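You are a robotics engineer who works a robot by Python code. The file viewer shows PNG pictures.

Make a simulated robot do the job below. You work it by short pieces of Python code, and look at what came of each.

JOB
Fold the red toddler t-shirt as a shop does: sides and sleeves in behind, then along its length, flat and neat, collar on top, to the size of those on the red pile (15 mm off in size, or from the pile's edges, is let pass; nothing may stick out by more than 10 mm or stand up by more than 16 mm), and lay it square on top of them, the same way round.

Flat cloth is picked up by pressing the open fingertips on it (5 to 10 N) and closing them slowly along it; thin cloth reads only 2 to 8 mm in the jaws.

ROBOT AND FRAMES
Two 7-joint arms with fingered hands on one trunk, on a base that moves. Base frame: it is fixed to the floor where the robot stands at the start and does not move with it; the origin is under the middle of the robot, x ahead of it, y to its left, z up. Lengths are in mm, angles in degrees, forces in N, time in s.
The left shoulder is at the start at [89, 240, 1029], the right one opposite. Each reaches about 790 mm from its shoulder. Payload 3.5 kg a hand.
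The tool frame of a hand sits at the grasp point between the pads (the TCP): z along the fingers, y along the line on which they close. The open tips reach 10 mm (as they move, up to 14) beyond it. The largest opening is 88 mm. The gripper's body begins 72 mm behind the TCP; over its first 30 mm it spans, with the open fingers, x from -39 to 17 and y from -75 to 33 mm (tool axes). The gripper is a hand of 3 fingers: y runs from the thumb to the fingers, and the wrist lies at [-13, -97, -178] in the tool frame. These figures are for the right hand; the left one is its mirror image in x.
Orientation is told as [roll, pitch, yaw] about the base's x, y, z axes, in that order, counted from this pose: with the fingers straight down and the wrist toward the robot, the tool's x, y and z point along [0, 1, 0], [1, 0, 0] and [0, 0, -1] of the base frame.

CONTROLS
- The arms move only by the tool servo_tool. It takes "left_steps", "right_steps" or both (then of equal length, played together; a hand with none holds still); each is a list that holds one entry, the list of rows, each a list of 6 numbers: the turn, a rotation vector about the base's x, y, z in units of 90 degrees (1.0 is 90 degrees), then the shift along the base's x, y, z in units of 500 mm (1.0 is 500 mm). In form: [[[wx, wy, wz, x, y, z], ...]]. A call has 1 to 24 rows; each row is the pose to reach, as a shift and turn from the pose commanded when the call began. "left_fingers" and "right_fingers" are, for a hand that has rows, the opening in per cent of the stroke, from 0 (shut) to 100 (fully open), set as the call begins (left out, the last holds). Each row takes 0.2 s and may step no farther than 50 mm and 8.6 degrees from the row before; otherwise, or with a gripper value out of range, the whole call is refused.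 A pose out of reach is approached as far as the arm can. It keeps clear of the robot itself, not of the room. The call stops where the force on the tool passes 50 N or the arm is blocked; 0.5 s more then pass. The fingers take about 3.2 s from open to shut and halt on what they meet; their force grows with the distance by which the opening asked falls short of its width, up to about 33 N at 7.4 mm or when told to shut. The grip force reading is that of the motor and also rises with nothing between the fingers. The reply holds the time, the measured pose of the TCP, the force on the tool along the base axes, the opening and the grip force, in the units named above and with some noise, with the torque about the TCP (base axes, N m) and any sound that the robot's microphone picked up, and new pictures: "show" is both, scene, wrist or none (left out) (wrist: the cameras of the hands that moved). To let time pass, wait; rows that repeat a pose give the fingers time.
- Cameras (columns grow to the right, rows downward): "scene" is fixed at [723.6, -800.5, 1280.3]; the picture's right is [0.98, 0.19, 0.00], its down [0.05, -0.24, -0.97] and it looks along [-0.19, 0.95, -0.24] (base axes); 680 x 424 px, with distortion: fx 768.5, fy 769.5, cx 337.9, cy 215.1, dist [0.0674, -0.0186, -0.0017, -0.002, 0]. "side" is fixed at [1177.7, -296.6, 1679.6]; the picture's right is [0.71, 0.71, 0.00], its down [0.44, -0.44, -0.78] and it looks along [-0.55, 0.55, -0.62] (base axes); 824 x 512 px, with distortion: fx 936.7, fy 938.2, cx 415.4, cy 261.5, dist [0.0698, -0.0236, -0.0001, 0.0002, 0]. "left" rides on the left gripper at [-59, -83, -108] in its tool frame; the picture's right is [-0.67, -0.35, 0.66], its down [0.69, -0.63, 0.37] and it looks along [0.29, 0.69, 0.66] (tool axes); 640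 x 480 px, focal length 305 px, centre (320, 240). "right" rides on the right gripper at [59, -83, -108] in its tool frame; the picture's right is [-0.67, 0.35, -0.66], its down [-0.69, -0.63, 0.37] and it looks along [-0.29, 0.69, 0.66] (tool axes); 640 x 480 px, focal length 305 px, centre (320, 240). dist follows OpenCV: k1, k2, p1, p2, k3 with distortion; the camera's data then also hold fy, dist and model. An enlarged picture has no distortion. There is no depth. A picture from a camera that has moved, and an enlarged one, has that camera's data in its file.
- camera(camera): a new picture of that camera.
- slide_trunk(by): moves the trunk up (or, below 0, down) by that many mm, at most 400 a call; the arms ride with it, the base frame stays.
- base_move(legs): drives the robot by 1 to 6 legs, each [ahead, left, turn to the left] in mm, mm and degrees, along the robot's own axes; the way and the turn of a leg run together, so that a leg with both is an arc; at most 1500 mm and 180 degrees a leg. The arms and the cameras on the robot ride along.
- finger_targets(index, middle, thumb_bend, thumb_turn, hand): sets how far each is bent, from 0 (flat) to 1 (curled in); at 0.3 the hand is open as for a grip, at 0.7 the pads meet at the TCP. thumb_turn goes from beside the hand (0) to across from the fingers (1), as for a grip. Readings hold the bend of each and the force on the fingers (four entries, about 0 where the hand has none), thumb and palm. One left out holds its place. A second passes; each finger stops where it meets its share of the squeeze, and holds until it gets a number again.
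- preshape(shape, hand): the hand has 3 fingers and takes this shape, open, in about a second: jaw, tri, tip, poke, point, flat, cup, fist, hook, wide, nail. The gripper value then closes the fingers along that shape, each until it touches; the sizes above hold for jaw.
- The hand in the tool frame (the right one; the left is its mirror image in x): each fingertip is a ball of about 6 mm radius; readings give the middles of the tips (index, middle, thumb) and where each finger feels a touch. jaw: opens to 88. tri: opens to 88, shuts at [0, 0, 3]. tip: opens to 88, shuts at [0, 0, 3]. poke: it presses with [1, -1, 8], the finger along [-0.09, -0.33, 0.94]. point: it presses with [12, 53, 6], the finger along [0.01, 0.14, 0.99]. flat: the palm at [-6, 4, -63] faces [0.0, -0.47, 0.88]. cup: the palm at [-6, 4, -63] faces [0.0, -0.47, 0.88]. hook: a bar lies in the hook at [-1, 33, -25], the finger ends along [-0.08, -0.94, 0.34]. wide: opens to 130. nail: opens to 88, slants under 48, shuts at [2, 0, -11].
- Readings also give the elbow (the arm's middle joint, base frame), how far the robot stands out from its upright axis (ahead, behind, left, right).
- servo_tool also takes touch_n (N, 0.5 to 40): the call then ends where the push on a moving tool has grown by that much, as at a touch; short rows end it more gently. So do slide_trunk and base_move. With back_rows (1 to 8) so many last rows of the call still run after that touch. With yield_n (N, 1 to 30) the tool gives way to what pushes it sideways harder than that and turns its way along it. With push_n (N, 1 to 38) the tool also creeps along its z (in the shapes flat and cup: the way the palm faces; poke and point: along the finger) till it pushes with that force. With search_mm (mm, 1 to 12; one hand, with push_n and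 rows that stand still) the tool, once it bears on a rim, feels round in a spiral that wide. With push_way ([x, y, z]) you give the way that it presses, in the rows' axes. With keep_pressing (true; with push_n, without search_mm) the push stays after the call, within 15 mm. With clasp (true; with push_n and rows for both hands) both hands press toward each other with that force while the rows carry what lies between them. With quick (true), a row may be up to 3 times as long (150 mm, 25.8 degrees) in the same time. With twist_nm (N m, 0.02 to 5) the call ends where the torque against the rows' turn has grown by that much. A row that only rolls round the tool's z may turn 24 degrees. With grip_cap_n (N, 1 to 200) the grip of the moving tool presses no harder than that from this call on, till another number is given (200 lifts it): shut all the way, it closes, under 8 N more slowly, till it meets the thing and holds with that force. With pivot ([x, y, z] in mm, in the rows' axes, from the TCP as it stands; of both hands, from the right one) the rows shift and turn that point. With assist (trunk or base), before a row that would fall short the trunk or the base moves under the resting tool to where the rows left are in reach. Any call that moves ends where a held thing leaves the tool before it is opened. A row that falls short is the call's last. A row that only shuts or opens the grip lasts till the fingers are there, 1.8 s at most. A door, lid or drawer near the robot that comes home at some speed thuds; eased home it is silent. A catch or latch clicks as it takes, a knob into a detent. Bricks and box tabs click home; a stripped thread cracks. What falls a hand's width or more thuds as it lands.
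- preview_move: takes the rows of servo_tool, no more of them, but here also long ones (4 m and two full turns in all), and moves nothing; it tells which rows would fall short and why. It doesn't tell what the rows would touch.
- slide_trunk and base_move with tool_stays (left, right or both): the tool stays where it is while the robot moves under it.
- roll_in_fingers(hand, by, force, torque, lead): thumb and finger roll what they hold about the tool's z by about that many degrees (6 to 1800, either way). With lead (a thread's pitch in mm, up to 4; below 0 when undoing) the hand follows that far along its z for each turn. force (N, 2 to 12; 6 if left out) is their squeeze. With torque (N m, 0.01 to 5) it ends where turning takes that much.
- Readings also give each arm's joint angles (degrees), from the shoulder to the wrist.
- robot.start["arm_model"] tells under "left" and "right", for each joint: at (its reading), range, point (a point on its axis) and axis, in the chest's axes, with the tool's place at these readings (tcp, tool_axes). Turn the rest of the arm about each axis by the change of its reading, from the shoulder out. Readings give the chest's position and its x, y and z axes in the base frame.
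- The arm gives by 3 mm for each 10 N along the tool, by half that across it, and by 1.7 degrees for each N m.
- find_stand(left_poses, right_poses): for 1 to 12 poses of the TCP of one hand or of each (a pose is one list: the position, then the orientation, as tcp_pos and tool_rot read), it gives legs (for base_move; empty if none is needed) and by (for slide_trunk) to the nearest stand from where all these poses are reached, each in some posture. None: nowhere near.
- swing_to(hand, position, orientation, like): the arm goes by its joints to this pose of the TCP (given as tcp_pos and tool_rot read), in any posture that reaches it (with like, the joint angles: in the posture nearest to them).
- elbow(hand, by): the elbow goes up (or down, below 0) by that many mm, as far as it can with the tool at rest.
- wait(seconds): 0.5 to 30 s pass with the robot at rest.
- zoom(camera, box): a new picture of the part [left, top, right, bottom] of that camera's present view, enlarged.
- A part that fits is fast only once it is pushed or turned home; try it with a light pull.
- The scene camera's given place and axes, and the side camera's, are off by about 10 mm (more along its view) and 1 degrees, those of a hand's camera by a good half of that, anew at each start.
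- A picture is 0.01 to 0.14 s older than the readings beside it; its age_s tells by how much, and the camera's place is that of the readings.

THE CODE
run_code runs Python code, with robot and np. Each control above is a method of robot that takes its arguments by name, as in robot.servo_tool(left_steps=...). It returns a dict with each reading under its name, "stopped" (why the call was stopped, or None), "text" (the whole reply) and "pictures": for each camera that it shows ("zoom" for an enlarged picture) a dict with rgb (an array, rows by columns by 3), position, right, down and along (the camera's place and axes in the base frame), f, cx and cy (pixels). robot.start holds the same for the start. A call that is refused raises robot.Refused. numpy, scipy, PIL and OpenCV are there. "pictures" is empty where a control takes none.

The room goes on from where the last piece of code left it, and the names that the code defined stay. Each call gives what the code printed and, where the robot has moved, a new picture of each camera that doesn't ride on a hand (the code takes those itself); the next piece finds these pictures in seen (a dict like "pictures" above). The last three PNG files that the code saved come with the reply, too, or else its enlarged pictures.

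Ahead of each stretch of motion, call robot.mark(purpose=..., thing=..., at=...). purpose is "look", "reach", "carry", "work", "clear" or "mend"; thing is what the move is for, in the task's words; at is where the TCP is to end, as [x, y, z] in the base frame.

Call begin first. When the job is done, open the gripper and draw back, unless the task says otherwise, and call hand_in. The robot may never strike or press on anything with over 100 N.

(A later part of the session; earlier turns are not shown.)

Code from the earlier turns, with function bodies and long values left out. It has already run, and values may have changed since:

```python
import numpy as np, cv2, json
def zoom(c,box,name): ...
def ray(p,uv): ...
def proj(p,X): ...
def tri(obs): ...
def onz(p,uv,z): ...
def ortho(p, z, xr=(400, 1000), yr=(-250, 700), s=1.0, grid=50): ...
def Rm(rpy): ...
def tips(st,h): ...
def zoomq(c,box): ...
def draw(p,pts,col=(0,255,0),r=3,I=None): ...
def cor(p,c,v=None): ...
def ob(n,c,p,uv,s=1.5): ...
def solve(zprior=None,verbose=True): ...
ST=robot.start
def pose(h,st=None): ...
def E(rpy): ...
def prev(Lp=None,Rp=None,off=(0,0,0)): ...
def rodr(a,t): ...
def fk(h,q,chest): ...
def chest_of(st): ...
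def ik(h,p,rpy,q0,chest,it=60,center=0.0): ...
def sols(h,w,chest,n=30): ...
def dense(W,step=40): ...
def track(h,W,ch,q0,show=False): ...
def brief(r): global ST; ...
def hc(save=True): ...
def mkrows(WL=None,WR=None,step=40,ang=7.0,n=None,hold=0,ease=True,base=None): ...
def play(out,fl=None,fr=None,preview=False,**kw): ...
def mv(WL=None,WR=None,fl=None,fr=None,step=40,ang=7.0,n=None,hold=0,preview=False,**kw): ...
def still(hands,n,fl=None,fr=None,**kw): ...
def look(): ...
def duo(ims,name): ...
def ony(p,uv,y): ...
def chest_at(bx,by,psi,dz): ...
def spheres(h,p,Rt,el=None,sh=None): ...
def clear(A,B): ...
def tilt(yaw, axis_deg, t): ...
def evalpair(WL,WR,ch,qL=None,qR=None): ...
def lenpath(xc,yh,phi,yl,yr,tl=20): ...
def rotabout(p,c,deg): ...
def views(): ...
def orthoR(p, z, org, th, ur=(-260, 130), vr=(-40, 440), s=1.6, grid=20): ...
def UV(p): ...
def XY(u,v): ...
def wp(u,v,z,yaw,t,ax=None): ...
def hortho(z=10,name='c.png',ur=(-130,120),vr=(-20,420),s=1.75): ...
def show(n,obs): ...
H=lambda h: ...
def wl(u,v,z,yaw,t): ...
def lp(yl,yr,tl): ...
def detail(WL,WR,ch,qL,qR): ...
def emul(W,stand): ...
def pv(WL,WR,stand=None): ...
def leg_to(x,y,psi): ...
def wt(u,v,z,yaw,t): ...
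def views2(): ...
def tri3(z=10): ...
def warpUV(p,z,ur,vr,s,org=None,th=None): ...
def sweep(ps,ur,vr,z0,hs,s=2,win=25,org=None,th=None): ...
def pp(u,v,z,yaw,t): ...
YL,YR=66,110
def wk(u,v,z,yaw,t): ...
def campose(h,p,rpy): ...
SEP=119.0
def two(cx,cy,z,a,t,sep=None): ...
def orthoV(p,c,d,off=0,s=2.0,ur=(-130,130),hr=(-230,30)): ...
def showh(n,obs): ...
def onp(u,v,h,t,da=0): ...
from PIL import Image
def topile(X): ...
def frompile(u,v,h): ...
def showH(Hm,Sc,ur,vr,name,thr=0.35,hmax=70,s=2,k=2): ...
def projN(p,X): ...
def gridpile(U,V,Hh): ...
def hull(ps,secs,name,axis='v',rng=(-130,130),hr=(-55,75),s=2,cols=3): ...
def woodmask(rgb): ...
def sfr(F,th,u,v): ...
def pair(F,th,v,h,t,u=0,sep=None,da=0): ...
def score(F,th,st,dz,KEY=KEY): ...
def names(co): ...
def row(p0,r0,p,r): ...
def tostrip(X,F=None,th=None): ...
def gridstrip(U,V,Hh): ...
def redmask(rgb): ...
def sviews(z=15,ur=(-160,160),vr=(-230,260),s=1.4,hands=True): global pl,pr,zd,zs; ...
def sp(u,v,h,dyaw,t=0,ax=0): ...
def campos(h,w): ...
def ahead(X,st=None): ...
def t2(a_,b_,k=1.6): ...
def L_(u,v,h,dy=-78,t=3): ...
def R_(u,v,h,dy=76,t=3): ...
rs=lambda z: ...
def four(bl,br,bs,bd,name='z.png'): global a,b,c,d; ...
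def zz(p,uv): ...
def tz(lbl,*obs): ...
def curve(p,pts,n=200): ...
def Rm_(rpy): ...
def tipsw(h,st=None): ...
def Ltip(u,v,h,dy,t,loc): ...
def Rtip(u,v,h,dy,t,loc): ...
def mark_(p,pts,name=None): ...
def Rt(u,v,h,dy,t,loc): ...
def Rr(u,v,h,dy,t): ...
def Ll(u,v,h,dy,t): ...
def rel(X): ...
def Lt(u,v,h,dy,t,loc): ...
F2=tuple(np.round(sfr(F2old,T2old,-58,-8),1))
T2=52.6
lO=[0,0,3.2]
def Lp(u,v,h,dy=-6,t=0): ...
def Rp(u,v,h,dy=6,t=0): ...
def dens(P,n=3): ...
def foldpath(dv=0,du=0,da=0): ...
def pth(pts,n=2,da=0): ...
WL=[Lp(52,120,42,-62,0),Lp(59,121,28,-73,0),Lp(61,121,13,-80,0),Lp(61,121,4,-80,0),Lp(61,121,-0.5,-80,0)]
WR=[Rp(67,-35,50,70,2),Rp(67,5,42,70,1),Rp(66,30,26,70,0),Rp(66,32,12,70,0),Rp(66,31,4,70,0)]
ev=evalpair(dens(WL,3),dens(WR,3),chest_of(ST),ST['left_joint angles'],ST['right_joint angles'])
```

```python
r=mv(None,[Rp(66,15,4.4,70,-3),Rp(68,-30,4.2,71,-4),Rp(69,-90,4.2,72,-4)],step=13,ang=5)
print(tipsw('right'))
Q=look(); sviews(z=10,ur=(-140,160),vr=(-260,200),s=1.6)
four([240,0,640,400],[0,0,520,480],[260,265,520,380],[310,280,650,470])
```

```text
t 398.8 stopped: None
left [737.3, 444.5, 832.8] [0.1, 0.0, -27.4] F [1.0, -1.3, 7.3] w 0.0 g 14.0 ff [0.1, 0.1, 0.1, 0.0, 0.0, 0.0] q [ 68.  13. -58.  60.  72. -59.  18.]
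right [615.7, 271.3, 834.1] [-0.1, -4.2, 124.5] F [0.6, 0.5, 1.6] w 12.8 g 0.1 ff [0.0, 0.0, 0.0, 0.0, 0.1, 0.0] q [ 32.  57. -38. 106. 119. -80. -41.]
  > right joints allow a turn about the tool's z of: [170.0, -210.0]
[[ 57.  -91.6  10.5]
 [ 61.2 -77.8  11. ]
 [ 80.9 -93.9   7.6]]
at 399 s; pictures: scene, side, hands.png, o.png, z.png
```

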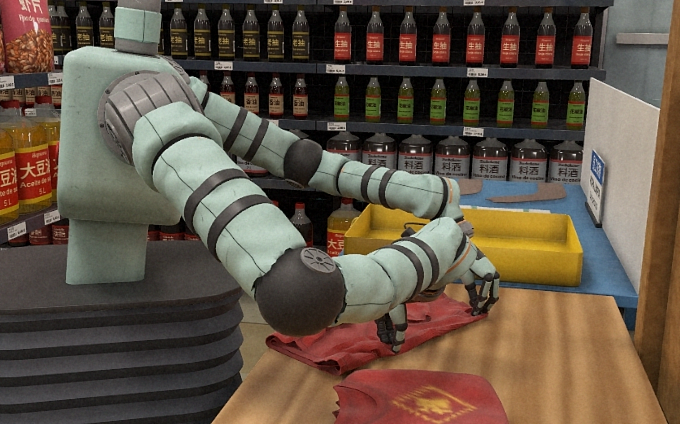

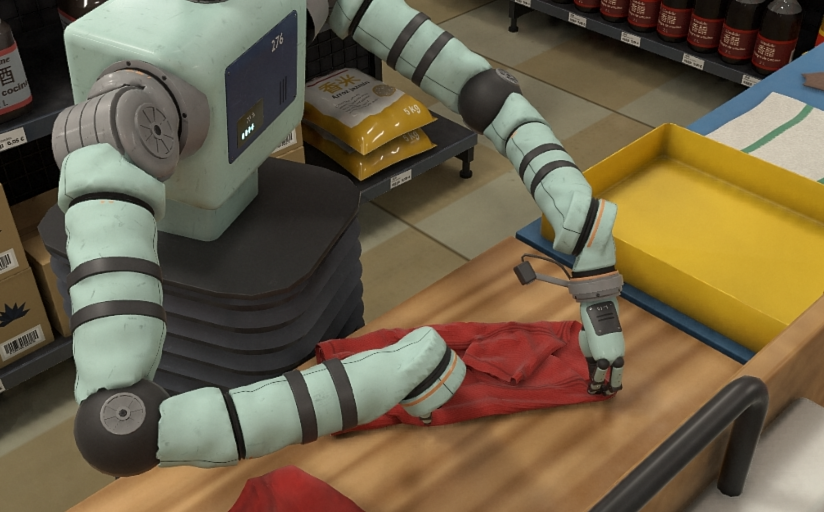

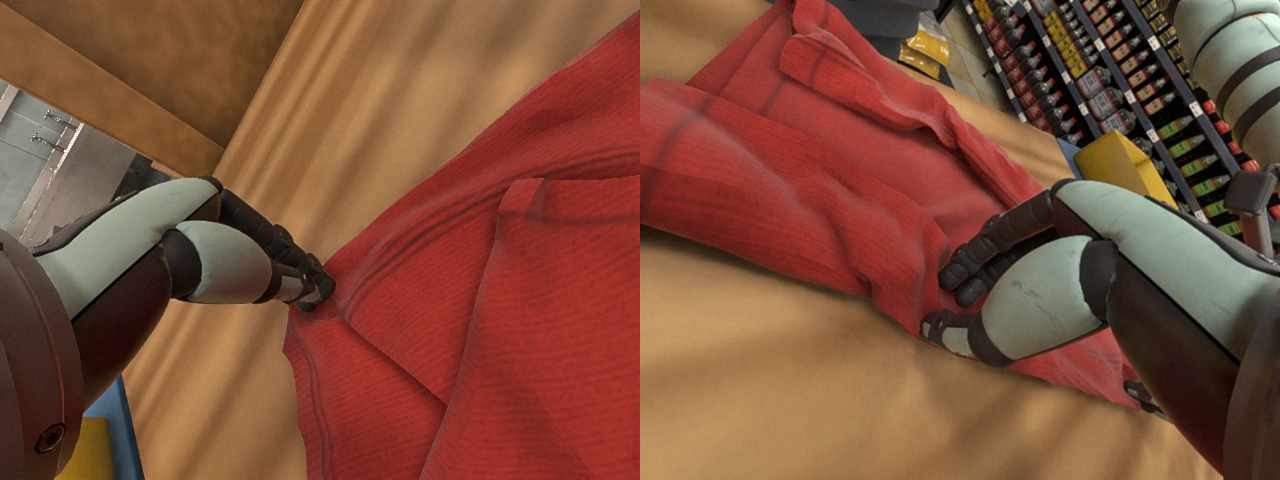

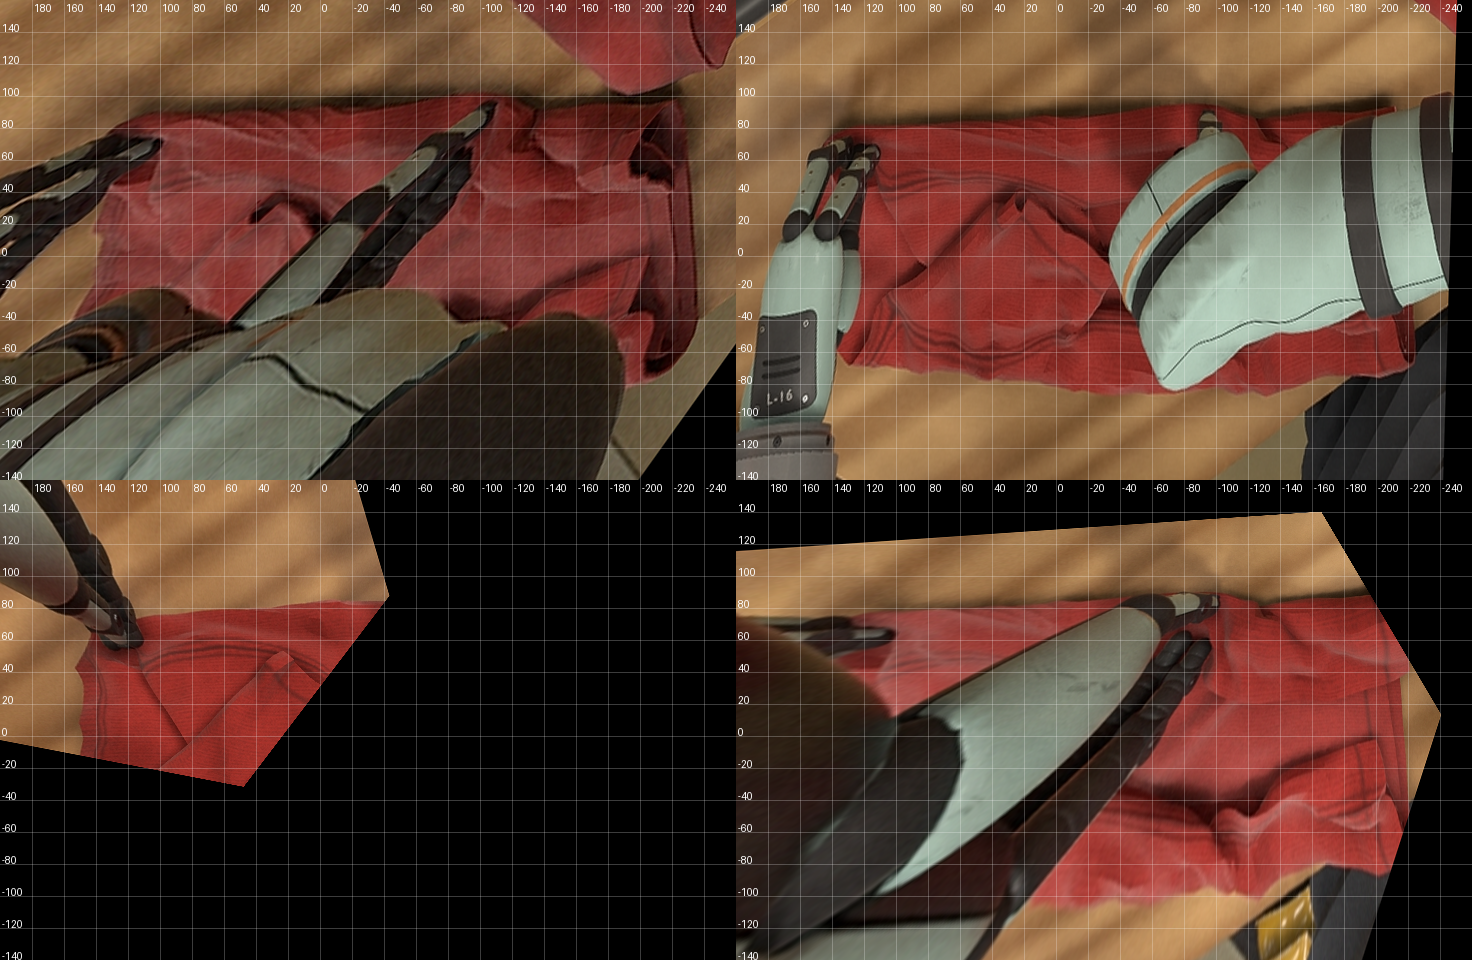

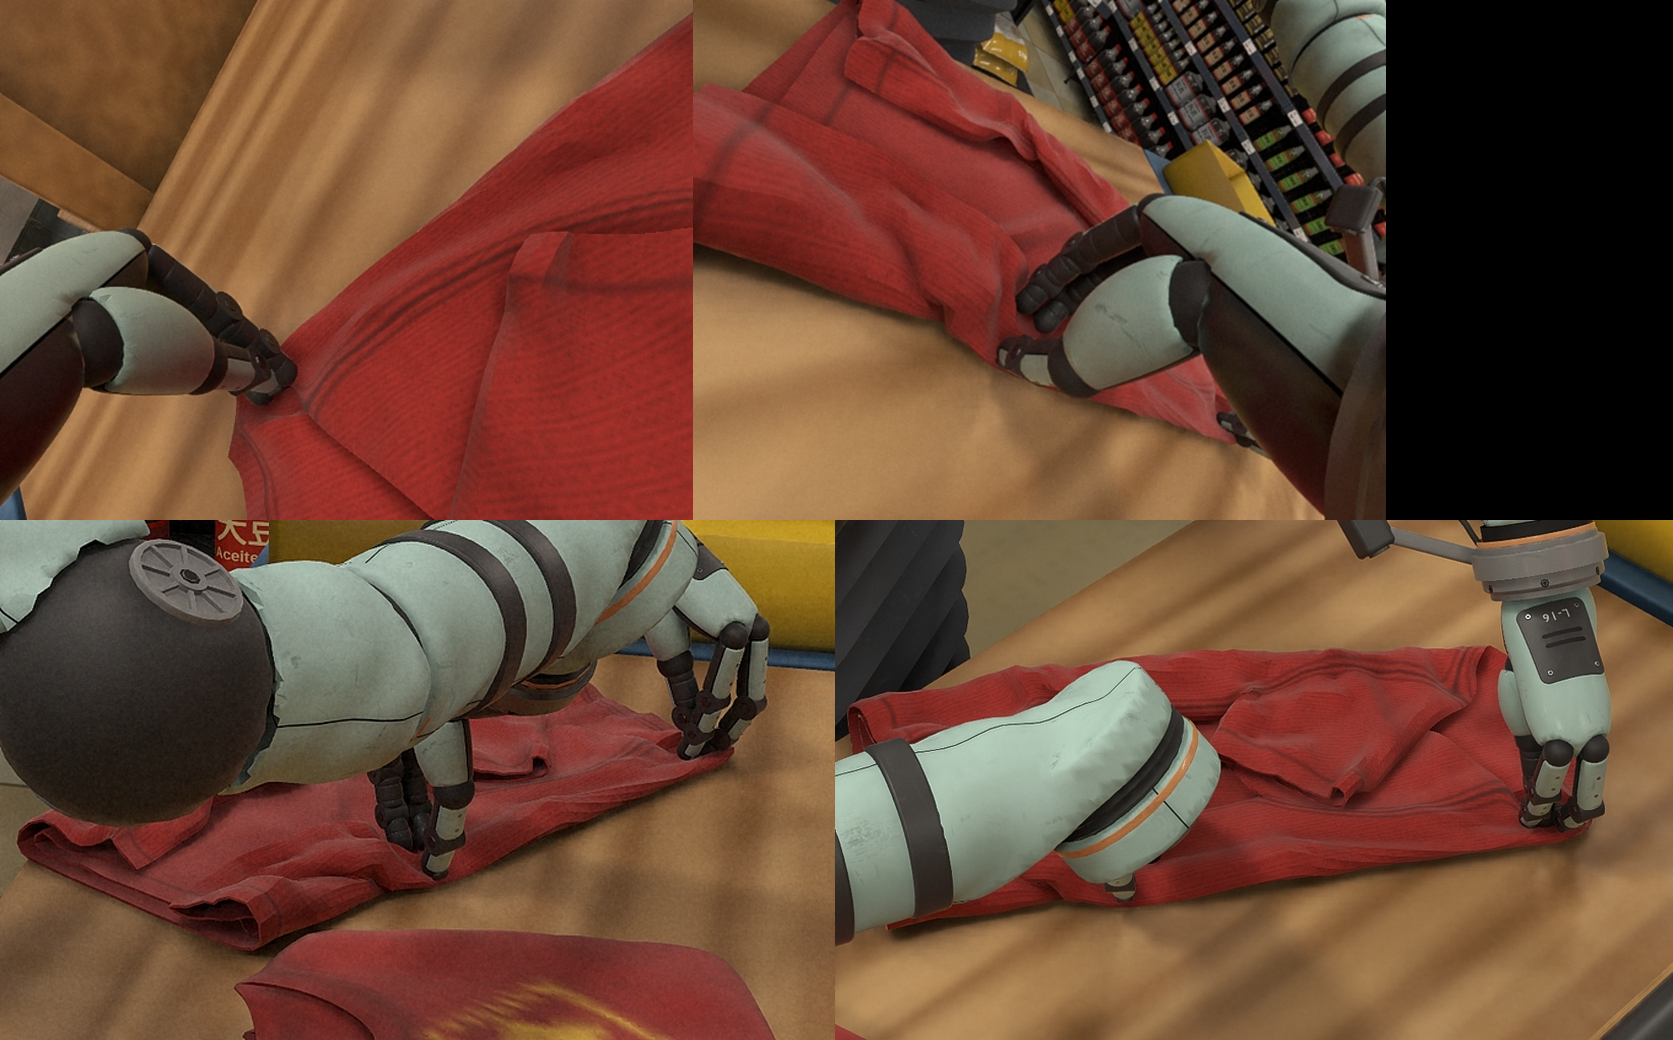

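```python
import inspect
Q=look()
print(ST['text'])
print(tipsw('left'),tipsw('right'))
print(YL,YR,SEP,lO)
sviews(z=15)
c=cor(zoomq('scene',[250,250,620,424]),'scene'); d=cor(zoomq('side',[300,240,760,512]),'side')
Image.fromarray(np.vstack([np.pad(rs(c),((0,0),(0,max(0,rs(d).shape[1]-rs(c).shape[1])),(0,0))),np.pad(rs(d),((0,0),(0,max(0,rs(c).shape[1]-rs(d).shape[1])),(0,0)))])).save('z.png')
```

```text
t: 398.8
left_tcp_pos: [737.3, 444.5, 832.8]
left_tool_rot: [0.1, 0.0, -27.4]
left_contact_force: [1.0, -1.3, 7.3]
left_ft_torque: [0.25, 0.15, 0.11]
left_width: 0.0
left_gripper_force: 14.0
left_shape: jaw
left_bend: [0.71, 0.71, 0.32, 1.0]
left_finger forces: [0.1, 0.1, 0.1, 0.0, 0.0, 0.0]
left_fingertips: [[-5.5, -0.7, 2.0], [9.3, 0.4, 3.0], [1.8, 2.5, 2.3]]
left_joint angles: [67.7, 12.9, -57.6, 60.3, 71.9, -59.2, 18.3]
left_elbow: [394.0, 618.0, 1040.0]
right_tcp_pos: [615.7, 271.3, 834.1]
right_tool_rot: [-0.1, -4.2, 124.5]
right_contact_force: [0.6, 0.5, 1.6]
right_ft_torque: [-0.01, 0.12, -0.08]
right_width: 12.8
right_gripper_force: 0.1
right_shape: jaw
right_bend: [0.65, 0.65, 0.64, 1.0]
right_finger forces: [0.0, 0.0, 0.0, 0.0, 0.1, 0.0]
right_fingertips: [[5.1, 11.4, 2.9], [-9.3, 11.8, 2.5], [-0.2, -12.1, 4.1]]
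right_joint angles: [32.0, 57.1, -37.5, 106.4, 119.2, -80.5, -41.0]
right_elbow: [555.0, -68.0, 1024.0]
right joints allow a turn about the tool's z of: [170.0, -210.0]
trunk travel left (down, up): [-250.0, 204.0]
robot x, y, heading: [190.3, 280.7, 25.0]
stands out: [600.0, 260.0, 310.0, 550.0]
chest position: [194.3, 279.2, 1173.1]
chest axes: [[0.8999, 0.4208, -0.1147], [-0.4235, 0.9059, 0.0011], [0.1044, 0.0476, 0.9934]]
[[ 61.3 115.5   9.3]
 [ 59.8 130.3   8.3]
 [ 63.2 123.3   9. ]] [[ 57.  -91.6  10.5]
 [ 61.2 -77.8  11. ]
 [ 80.9 -93.9   7.6]]
66 110 119.0 [0, 0, 3.2]
at 399 s; pictures: hands.png, o.png, z.png
```

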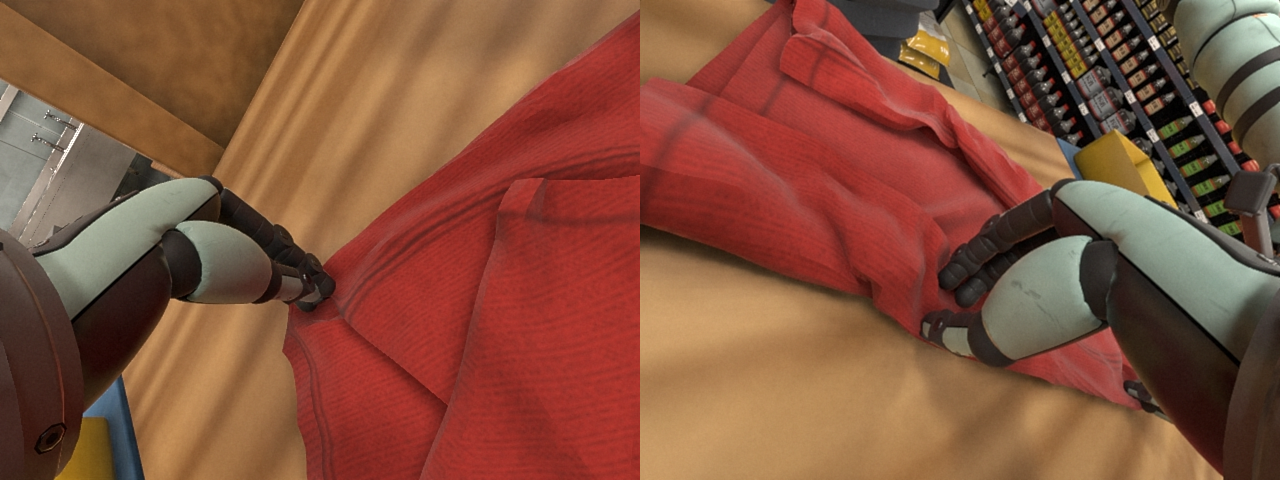

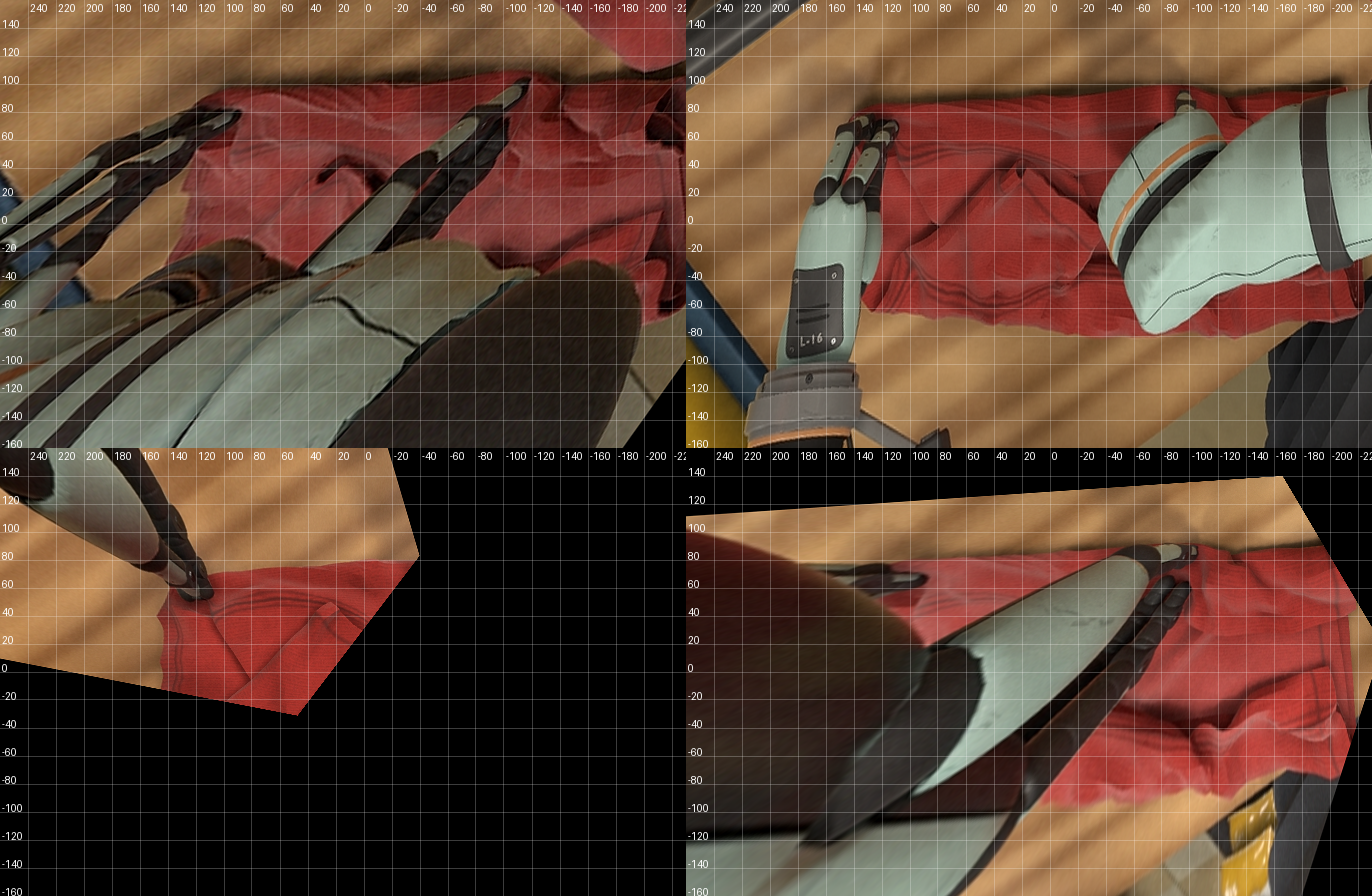

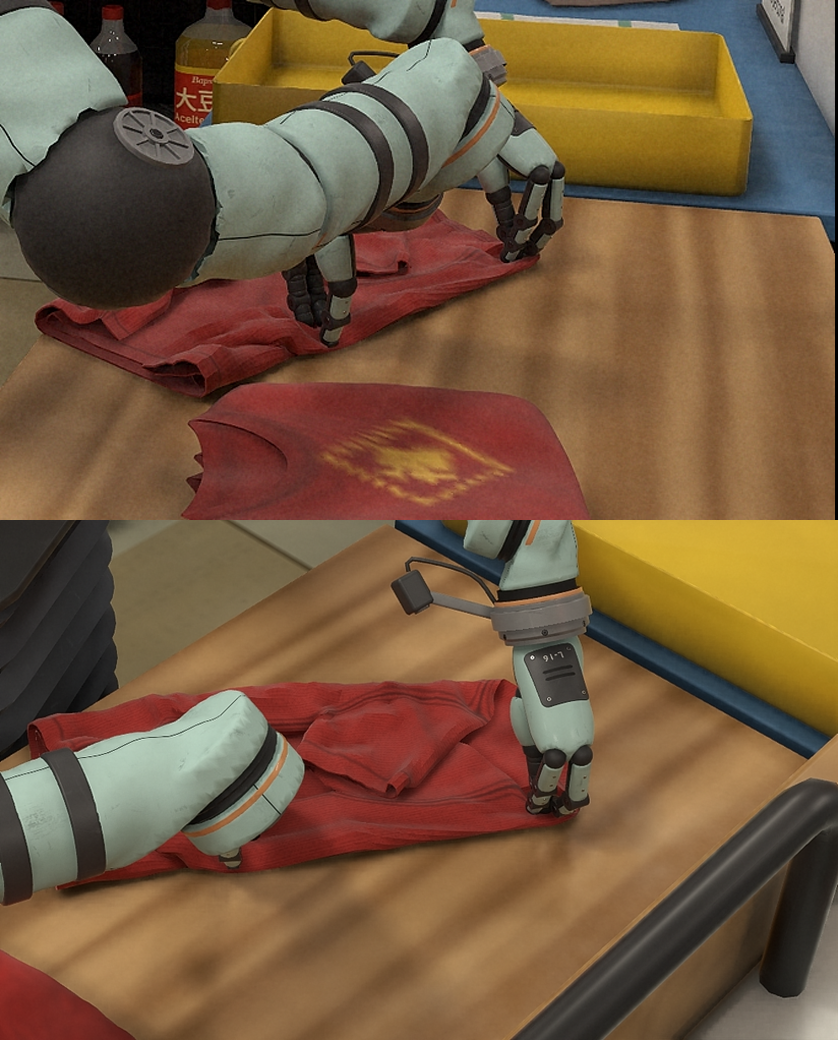

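```python
WR=[Rp(68,-110,4.5,72,0),Rp(67,-140,4.8,72,2),Rp(66,-170,4.8,72,2),Rp(66,-200,4.8,72,2),Rp(66,-218,8,72,2),Rp(66,-225,40,72,2)]
WL=[list(np.concatenate(pose('left')))]*len(WR)
detail(WL,WR,chest_of(ST),ST['left_joint angles'],ST['right_joint angles'])
for w in WR: 
    print(np.round(w,1),[tostrip(np.array(w[:3])+Rm_(w[3:])@np.array(x)) for x in ST['right_fingertips']], topile(w[:3]))
pv(None,WR)
```

```text
[737. 444. 833.] [ 68.  13. -57.  59.  72. -59.  17.] 0 36 [337. 219. -95.] | [ 32.  60. -39. 111. 115. -80. -36.] 0 33 | 122
[737. 444. 833.] [ 68.  13. -57.  59.  72. -59.  17.] 0 36 [337. 219. -95.] | [ 28.  64. -38. 117. 113. -79. -35.] 0 27 | 147
[737. 444. 833.] [ 68.  13. -57.  59.  72. -59.  17.] 0 36 [337. 219. -95.] | [ 22.  67. -35. 122. 112. -77. -36.] 0 22 | 174
[737. 444. 833.] [ 68.  13. -57.  59.  72. -59.  17.] 0 36 [337. 219. -95.] | [ 15.  71. -31. 126. 112. -75. -38.] 0 18 | 202
[737. 444. 833.] [ 68.  13. -57.  59.  72. -59.  17.] 0 36 [337. 219. -95.] | [ 10.  73. -28. 129. 112. -74. -40.] 0 15 | 218
[737. 444. 833.] [ 68.  13. -57.  59.  72. -59.  17.] 0 36 [337. 219. -95.] | [  9.  77. -23. 133. 117. -74. -37.] 0 11 | 219
[602.5 256.7 835.2   0.    0.  124.6] [array([  55.6, -111.3,   10.8]), array([ 59.7, -97.5,  11.2]), array([  79.6, -113.5,    9.6])] [-253.5   60.6  -39.8]
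[583.4 233.6 835.5   0.    2.  124.6] [array([  54.6, -141.3,   10.7]), array([  58.6, -127.5,   11.1]), array([  78.6, -143.6,   10.3])] [-233.    38.7  -39.5]
[564.4 210.4 835.5   0.    2.  124.6] [array([  53.6, -171.3,   10.7]), array([  57.6, -157.5,   11.1]), array([  77.6, -173.6,   10.3])] [-212.5   16.8  -39.5]
[546.2 186.5 835.5   0.    2.  124.6] [array([  53.6, -201.3,   10.7]), array([  57.6, -187.5,   11.1]), array([  77.6, -203.6,   10.3])] [-191.2   -4.4  -39.5]
[535.3 172.2 838.7   0.    2.  124.6] [array([  53.6, -219.3,   13.9]), array([  57.6, -205.5,   14.3]), array([  77.6, -221.6,   13.5])] [-178.5  -17.1  -36.3]
[531.  166.7 870.7   0.    2.  124.6] [array([  53.6, -226.3,   45.9]), array([  57.6, -212.5,   46.3]), array([  77.6, -228.6,   45.5])] [-173.5  -22.    -4.3]
['every row is in reach']
at 399 s; pictures: scene, side
```

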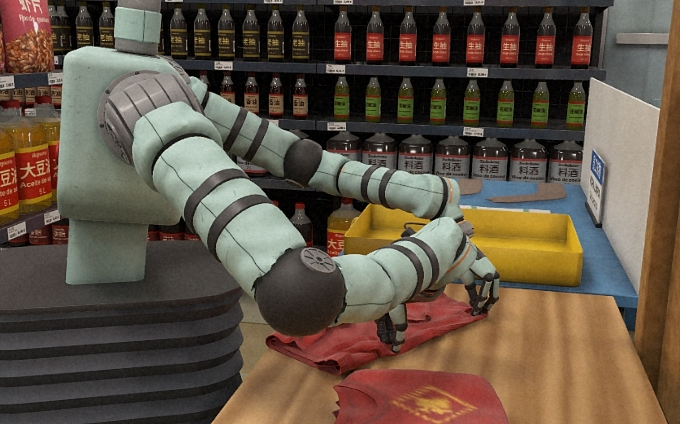

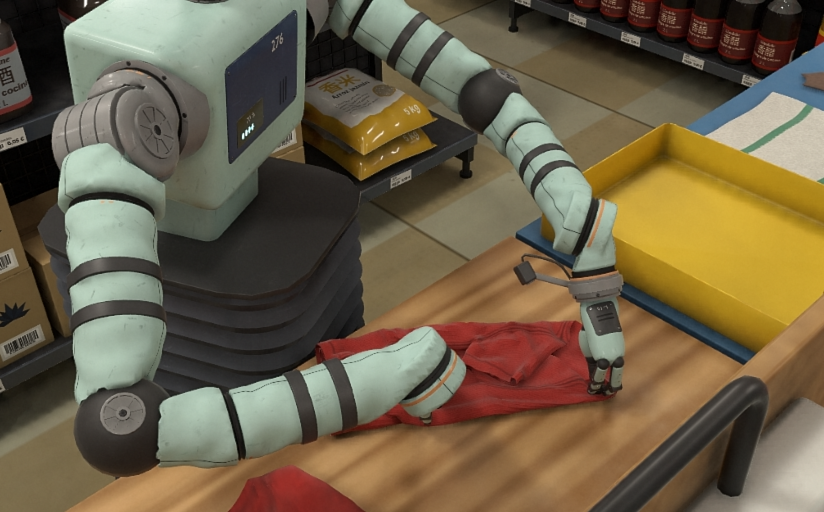

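```python
robot.mark(purpose='work',thing='right side fold of the red toddler t-shirt',at=[float(x) for x in WR[2][:3]])
r=mv(None,WR[:2]+[Rp(66,-160,4.8,72,2)],step=16)
Q=look()
print(ST['right_contact_force'],ST['left_contact_force'],tipsw('right'))
```

```text
t 400.5 stopped: None
left [737.3, 444.5, 832.8] [0.1, 0.0, -27.4] F [0.9, -1.5, 7.3] w 0.0 g 13.8 ff [0.1, 0.0, 0.1, 0.2, 0.0, 0.0] q [ 68.  13. -58.  60.  72. -59.  18.]
right [570.7, 219.2, 835.7] [-0.2, 1.9, 124.4] F [1.6, 1.1, 2.7] w 12.2 g 0.1 ff [0.0, 0.0, 0.0, 0.0, 0.0, 0.1] q [ 24.  67. -36. 122. 112. -76. -36.]
  > right joints allow a turn about the tool's z of: [170.0, -210.0]
[1.6, 1.1, 2.7] [0.9, -1.5, 7.3] [[  53.2 -160.4   10.9]
 [  57.3 -146.6   11.3]
 [  77.2 -162.7   10.5]]
at 401 s; pictures: scene, side, tips.png, hands.png
```

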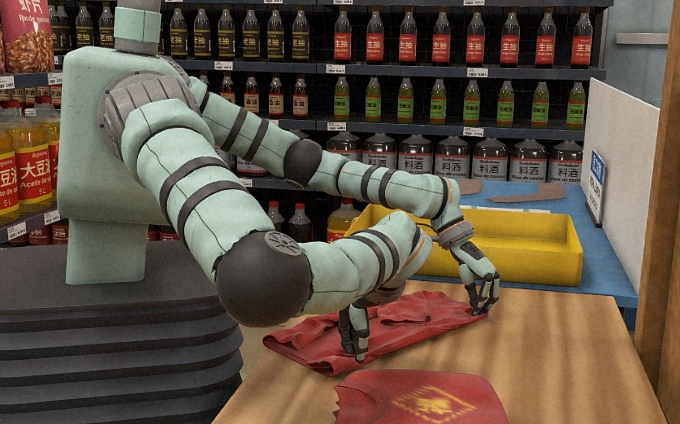

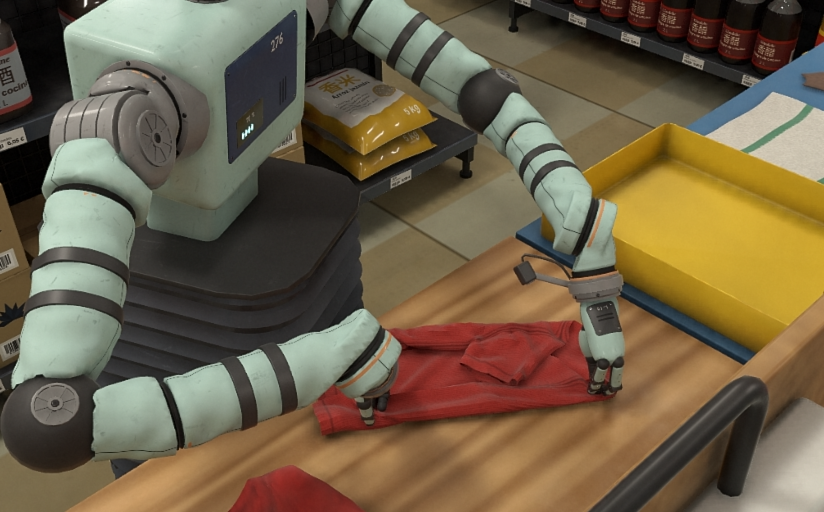

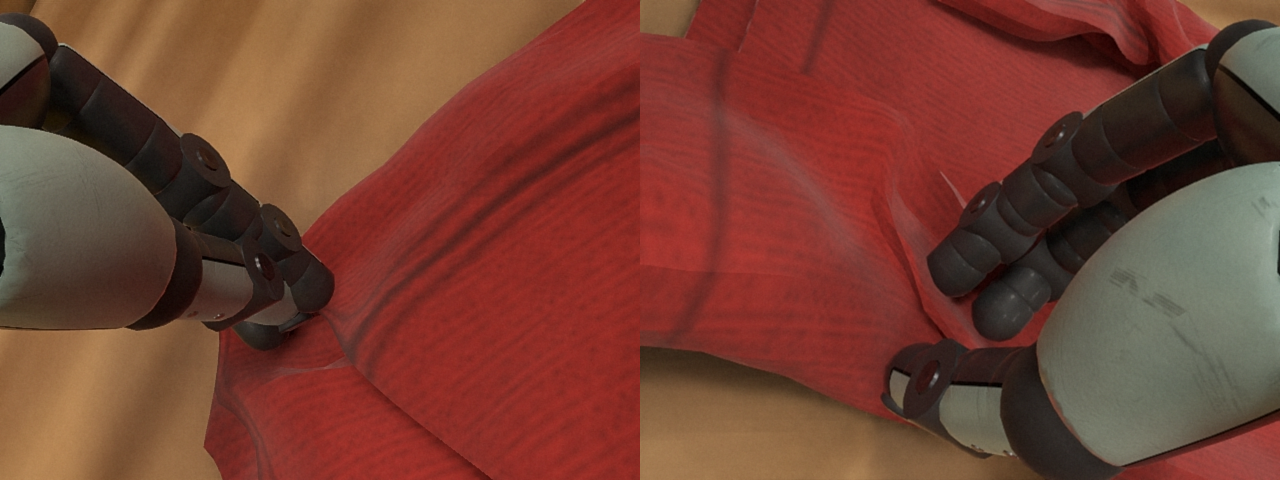

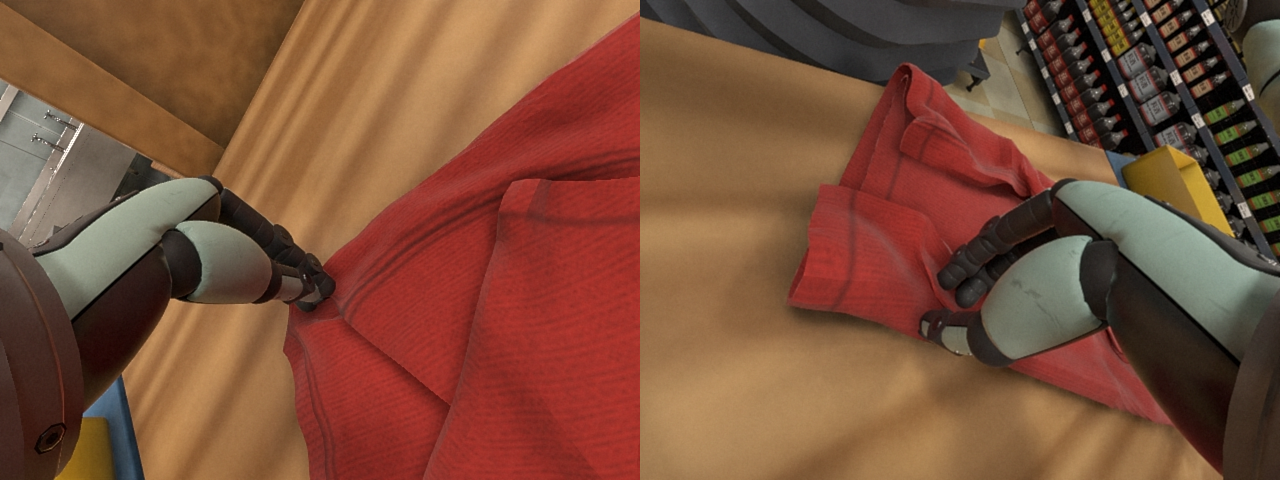

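```python
WR=[Rp(66,-185,5.2,72,2),Rp(66,-210,5.5,72,2),Rp(66,-224,10,72,2),Rp(66,-226,45,66,2)]
robot.mark(purpose='work',thing='right side fold of the red toddler t-shirt',at=[float(x) for x in WR[-1][:3]])
r=mv(None,WR,step=16)
Q=look()
print(ST['right_contact_force'],ST['left_contact_force'],tipsw('right'))
sviews(z=15)
```

```text
t 402.5 stopped: None
left [737.4, 444.5, 832.8] [0.1, 0.0, -27.4] F [1.0, -0.8, 7.8] w 0.0 g 13.9 ff [0.0, 0.0, 0.1, 0.0, 0.1, 0.0] q [ 68.  13. -58.  60.  72. -59.  18.]
right [530.0, 165.7, 875.4] [0.1, 2.3, 118.9] F [0.5, 1.9, 1.2] w 13.4 g 0.1 ff [0.1, 0.2, 0.1, 0.0, 0.0, 0.0] q [  8.  82. -24. 136. 113. -66. -35.]
  > right joints allow a turn about the tool's z of: [30.0, -180.0]
[0.5, 1.9, 1.2] [1.0, -0.8, 7.8] [[  52.2 -226.9   49.9]
 [  58.7 -213.1   50.9]
 [  77.  -231.1   50.3]]
at 403 s; pictures: scene, side, tips.png, hands.png, o.png
```

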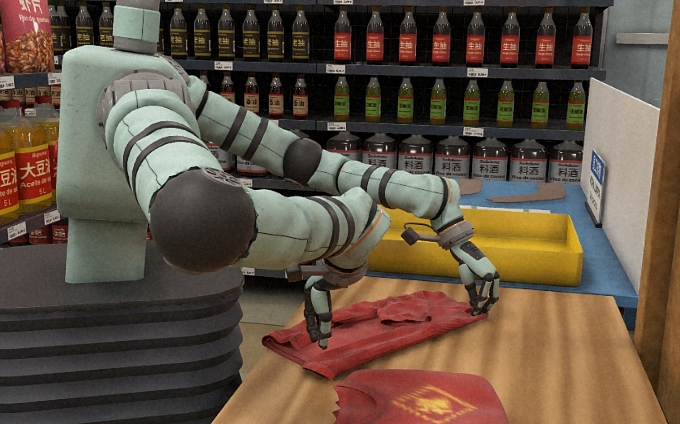

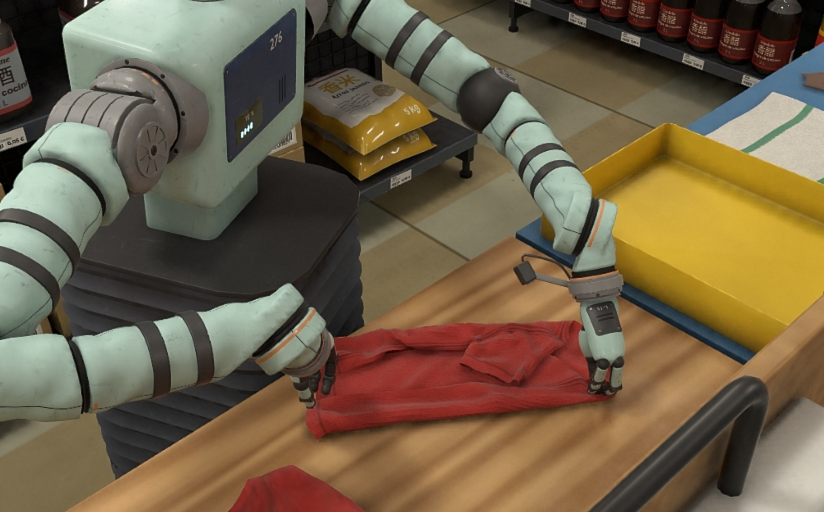

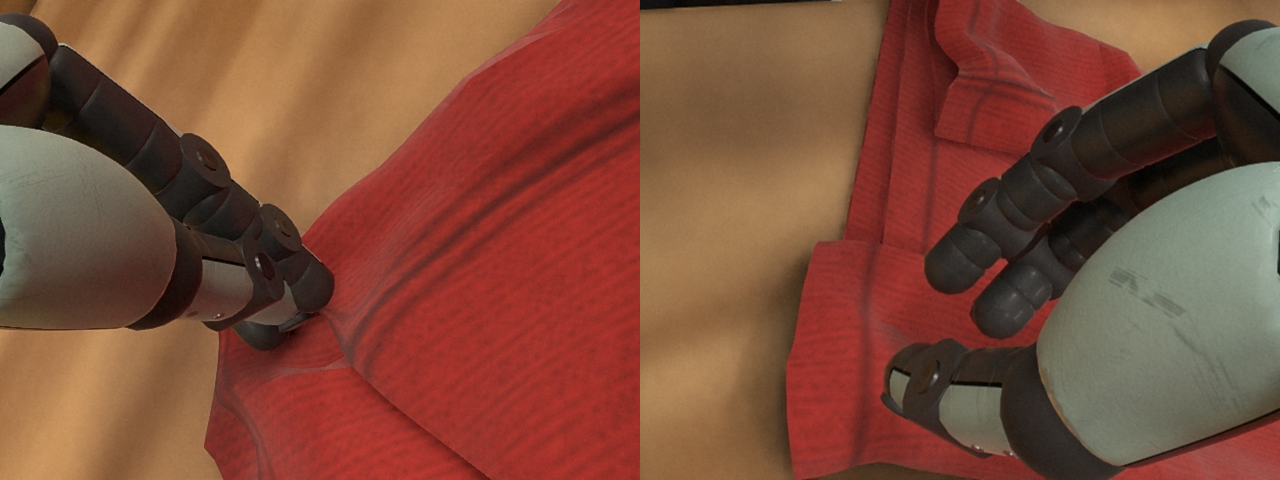

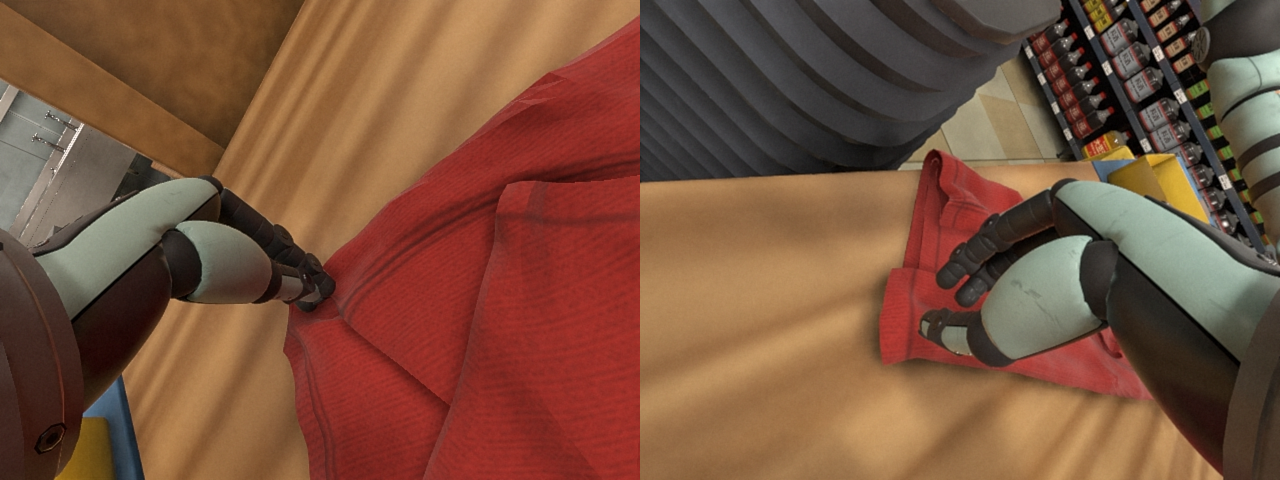

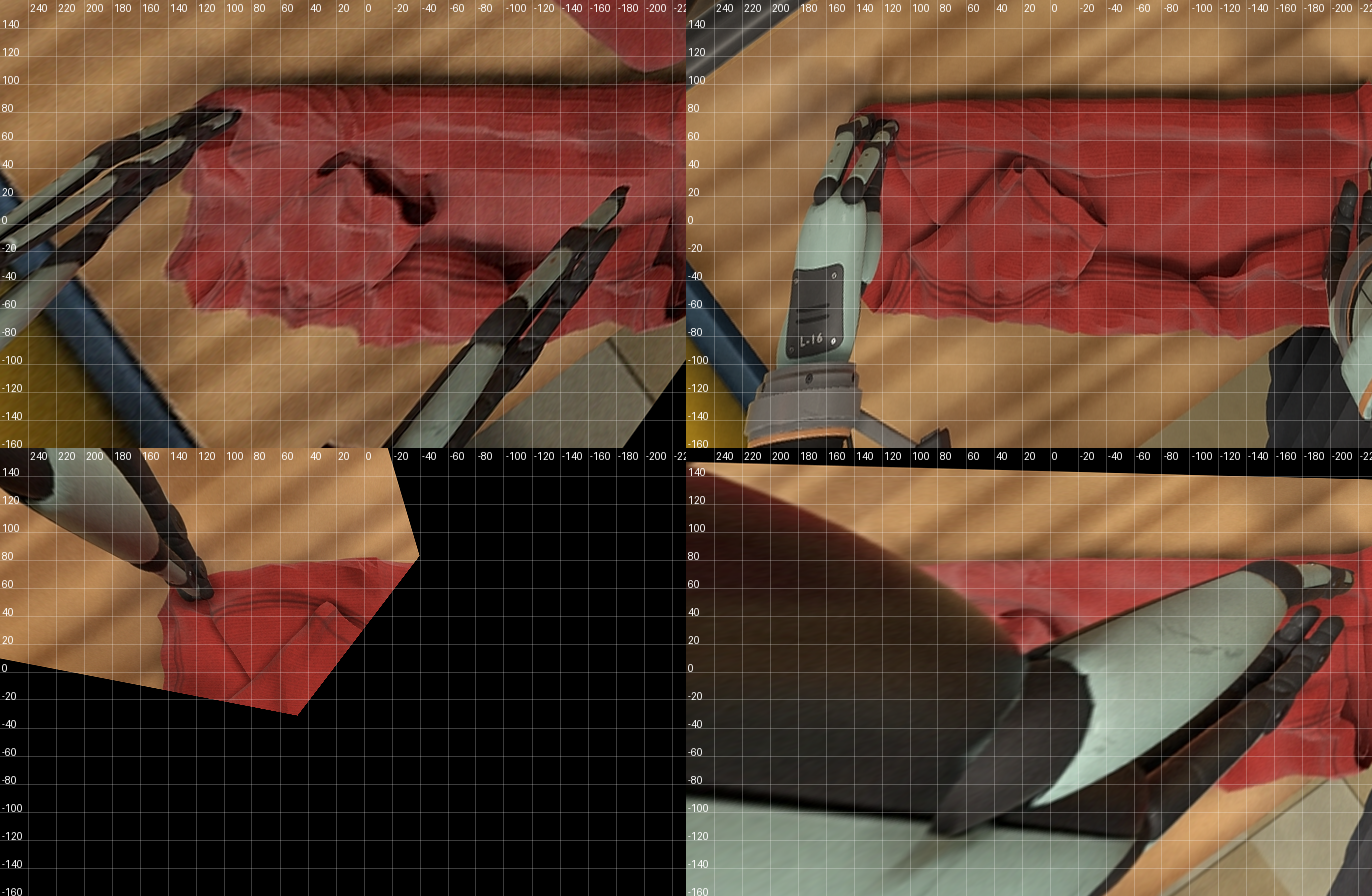

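```python
print(ST['trunk travel left (down, up)'],ST['chest position'])
def pth2(pts,u,n=2):
    P=[pair(F2,T2,v,h,t,u) for v,h,t in dens(pts,n)]; return [p[0] for p in P],[p[1] for p in P]
for stand in [(80,200,25),(90,210,25),(100,220,25),(90,200,30),(100,200,30),(110,210,30),(120,220,30),(100,190,35),(120,210,35),(140,230,35),(70,190,25)]:
    for dz in (140,181):
        WL_,WR_=pth2([(-218,50,5),(-218,0,5),(-205,60,10),(-160,130,15)],10)
        print(stand,dz,evalpair(WL_,WR_,chest_at(*stand,dz)),end=' | ')
    print()
```

```text
[-250.0, 204.0] [193.3, 278.4, 1174.9]
(80, 200, 25) 140 (0, 18, 18) | (80, 200, 25) 181 (0, 24, 18) | 
(90, 210, 25) 140 (0, 13, 18) | (90, 210, 25) 181 (0, 23, 18) | 
(100, 220, 25) 140 (0, 6, 18) | (100, 220, 25) 181 (0, 22, 18) | 
(90, 200, 30) 140 (0, 13, 18) | (90, 200, 30) 181 (0, 21, 18) | 
(100, 200, 30) 140 (0, 11, 18) | (100, 200, 30) 181 (0, 19, 18) | 
(110, 210, 30) 140 (0, 9, 18) | (110, 210, 30) 181 (0, 16, 18) | 
(120, 220, 30) 140 (0, 7, 18) | (120, 220, 30) 181 (0, 14, 18) | 
(100, 190, 35) 140 (0, 8, 18) | (100, 190, 35) 181 (0, 15, 18) | 
(120, 210, 35) 140 (0, 4, 18) | (120, 210, 35) 181 (0, 11, 18) | 
(140, 230, 35) 140 (6, 0, 18) | (140, 230, 35) 181 (0, 7, 18) | 
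(70, 190, 25) 140 (0, 22, 18) | (70, 190, 25) 181 (0, 26, 18) |
at 403 s; pictures: none, as the robot has not moved
```

```python
for stand in [(150,290,25),(165,300,25),(180,300,25),(180,320,25),(190,281,25),(190,330,25),(180,330,20),(170,300,30)]:
    for dz in (140,181):
        WL_,WR_=pth2([(-20,150,15),(60,120,15),(120,60,10),(145,12,10),(165,20,10)],6)
        WL2,WR2=pth2([(135,50,0),(135,0,0),(125,60,0),(60,150,0),(0,220,0)],6)
        print(stand,dz,evalpair(WL_,WR_,chest_at(*stand,dz)),evalpair(WL2,WR2,chest_at(*stand,dz)),end=' | ')
    print()
```

```text
(150, 290, 25) 140 (0, 32, 18) (0, 24, 18) | (150, 290, 25) 181 (9, 14, 18) (0, 25, 18) | 
(165, 300, 25) 140 (0, 27, 18) (0, 20, 18) | (165, 300, 25) 181 (0, 30, 18) (0, 25, 18) | 
(180, 300, 25) 140 (0, 24, 18) (0, 17, 18) | (180, 300, 25) 181 (0, 33, 18) (0, 21, 18) | 
(180, 320, 25) 140 (0, 22, 18) (0, 16, 18) | (180, 320, 25) 181 (0, 30, 18) (0, 19, 18) | 
(190, 281, 25) 140 (0, 24, 18) (0, 17, 18) | (190, 281, 25) 181 (0, 33, 18) (0, 21, 18) | 
(190, 330, 25) 140 (0, 19, 18) (0, 13, 18) | (190, 330, 25) 181 (0, 27, 18) (0, 15, 18) | 
(180, 330, 20) 140 (0, 16, 18) (0, 11, 18) | (180, 330, 20) 181 (0, 24, 18) (0, 13, 18) | 
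(170, 300, 30) 140 (0, 27, 18) (0, 21, 18) | (170, 300, 30) 181 (0, 32, 18) (0, 24, 18) |
at 403 s; pictures: none, as the robot has not moved
```

```python
wl=Lp(55,110,55,-70); wr=list(np.concatenate(pose('right')))
print(np.round(wl,1))
qL,qR=ST['left_joint angles'],ST['right_joint angles']
detail([wl],[wr],chest_of(ST),qL,qR)
wl2=list(np.array(wl)+[-110,-81,0,0,0,0])
pl_,pr_=pair(F2,T2,-218,50,0,11)
WL_=dens([wl2,pl_],4); WR_=dens([wr,pr_],4)
detail(WL_,WR_,chest_at(80,200,25,140),qL,qR)
print(leg_to(80,200,25))
```

```text
[725.8 439.4 885.7   0.    0.  -17.4]
[726. 439. 886.] [ 70.  17. -57.  72.  67. -70.  42.] 0 40 [343. 236. -80.] | [  8.  81. -23. 135. 113. -68. -34.] 0 9 | 204
[616. 358. 886.] [ 70.  17. -58.  74.  66. -71.  44.] 0 40 [343. 236. -79.] | [ 35.  65. -36. 111. 119. -82. -31.] 0 33 | 108
[573. 329. 885.] [ 66.  16. -60.  88.  58. -85.  72.] 0 39 [336. 240. -98.] | [ 32.  66. -35. 114. 112. -74. -22.] 0 30 | 74
[530. 300. 884.] [  63.   13.  -62.   96.   56. -104.   96.] 0 36 [ 326.  225. -120.] | [ 30.  68. -33. 118. 103. -68. -10.] 0 26 | 64
[487. 271. 883.] [  59.    6.  -64.  101.   58. -126.  120.] 0 29 [ 309.  197. -147.] | [ 27.  69. -32. 122.  93. -64.   4.] 0 22 | 42
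[444. 242. 882.] [  51.   -3.  -64.  103.   66. -153.  146.] 0 11 [ 273.  160. -183.] | [ 25.  69. -31. 125.  81. -64.  22.] 0 19 | 18
[-134.07104263261695, -26.524244143858482, 0.0]
at 403 s; pictures: none, as the robot has not moved
```

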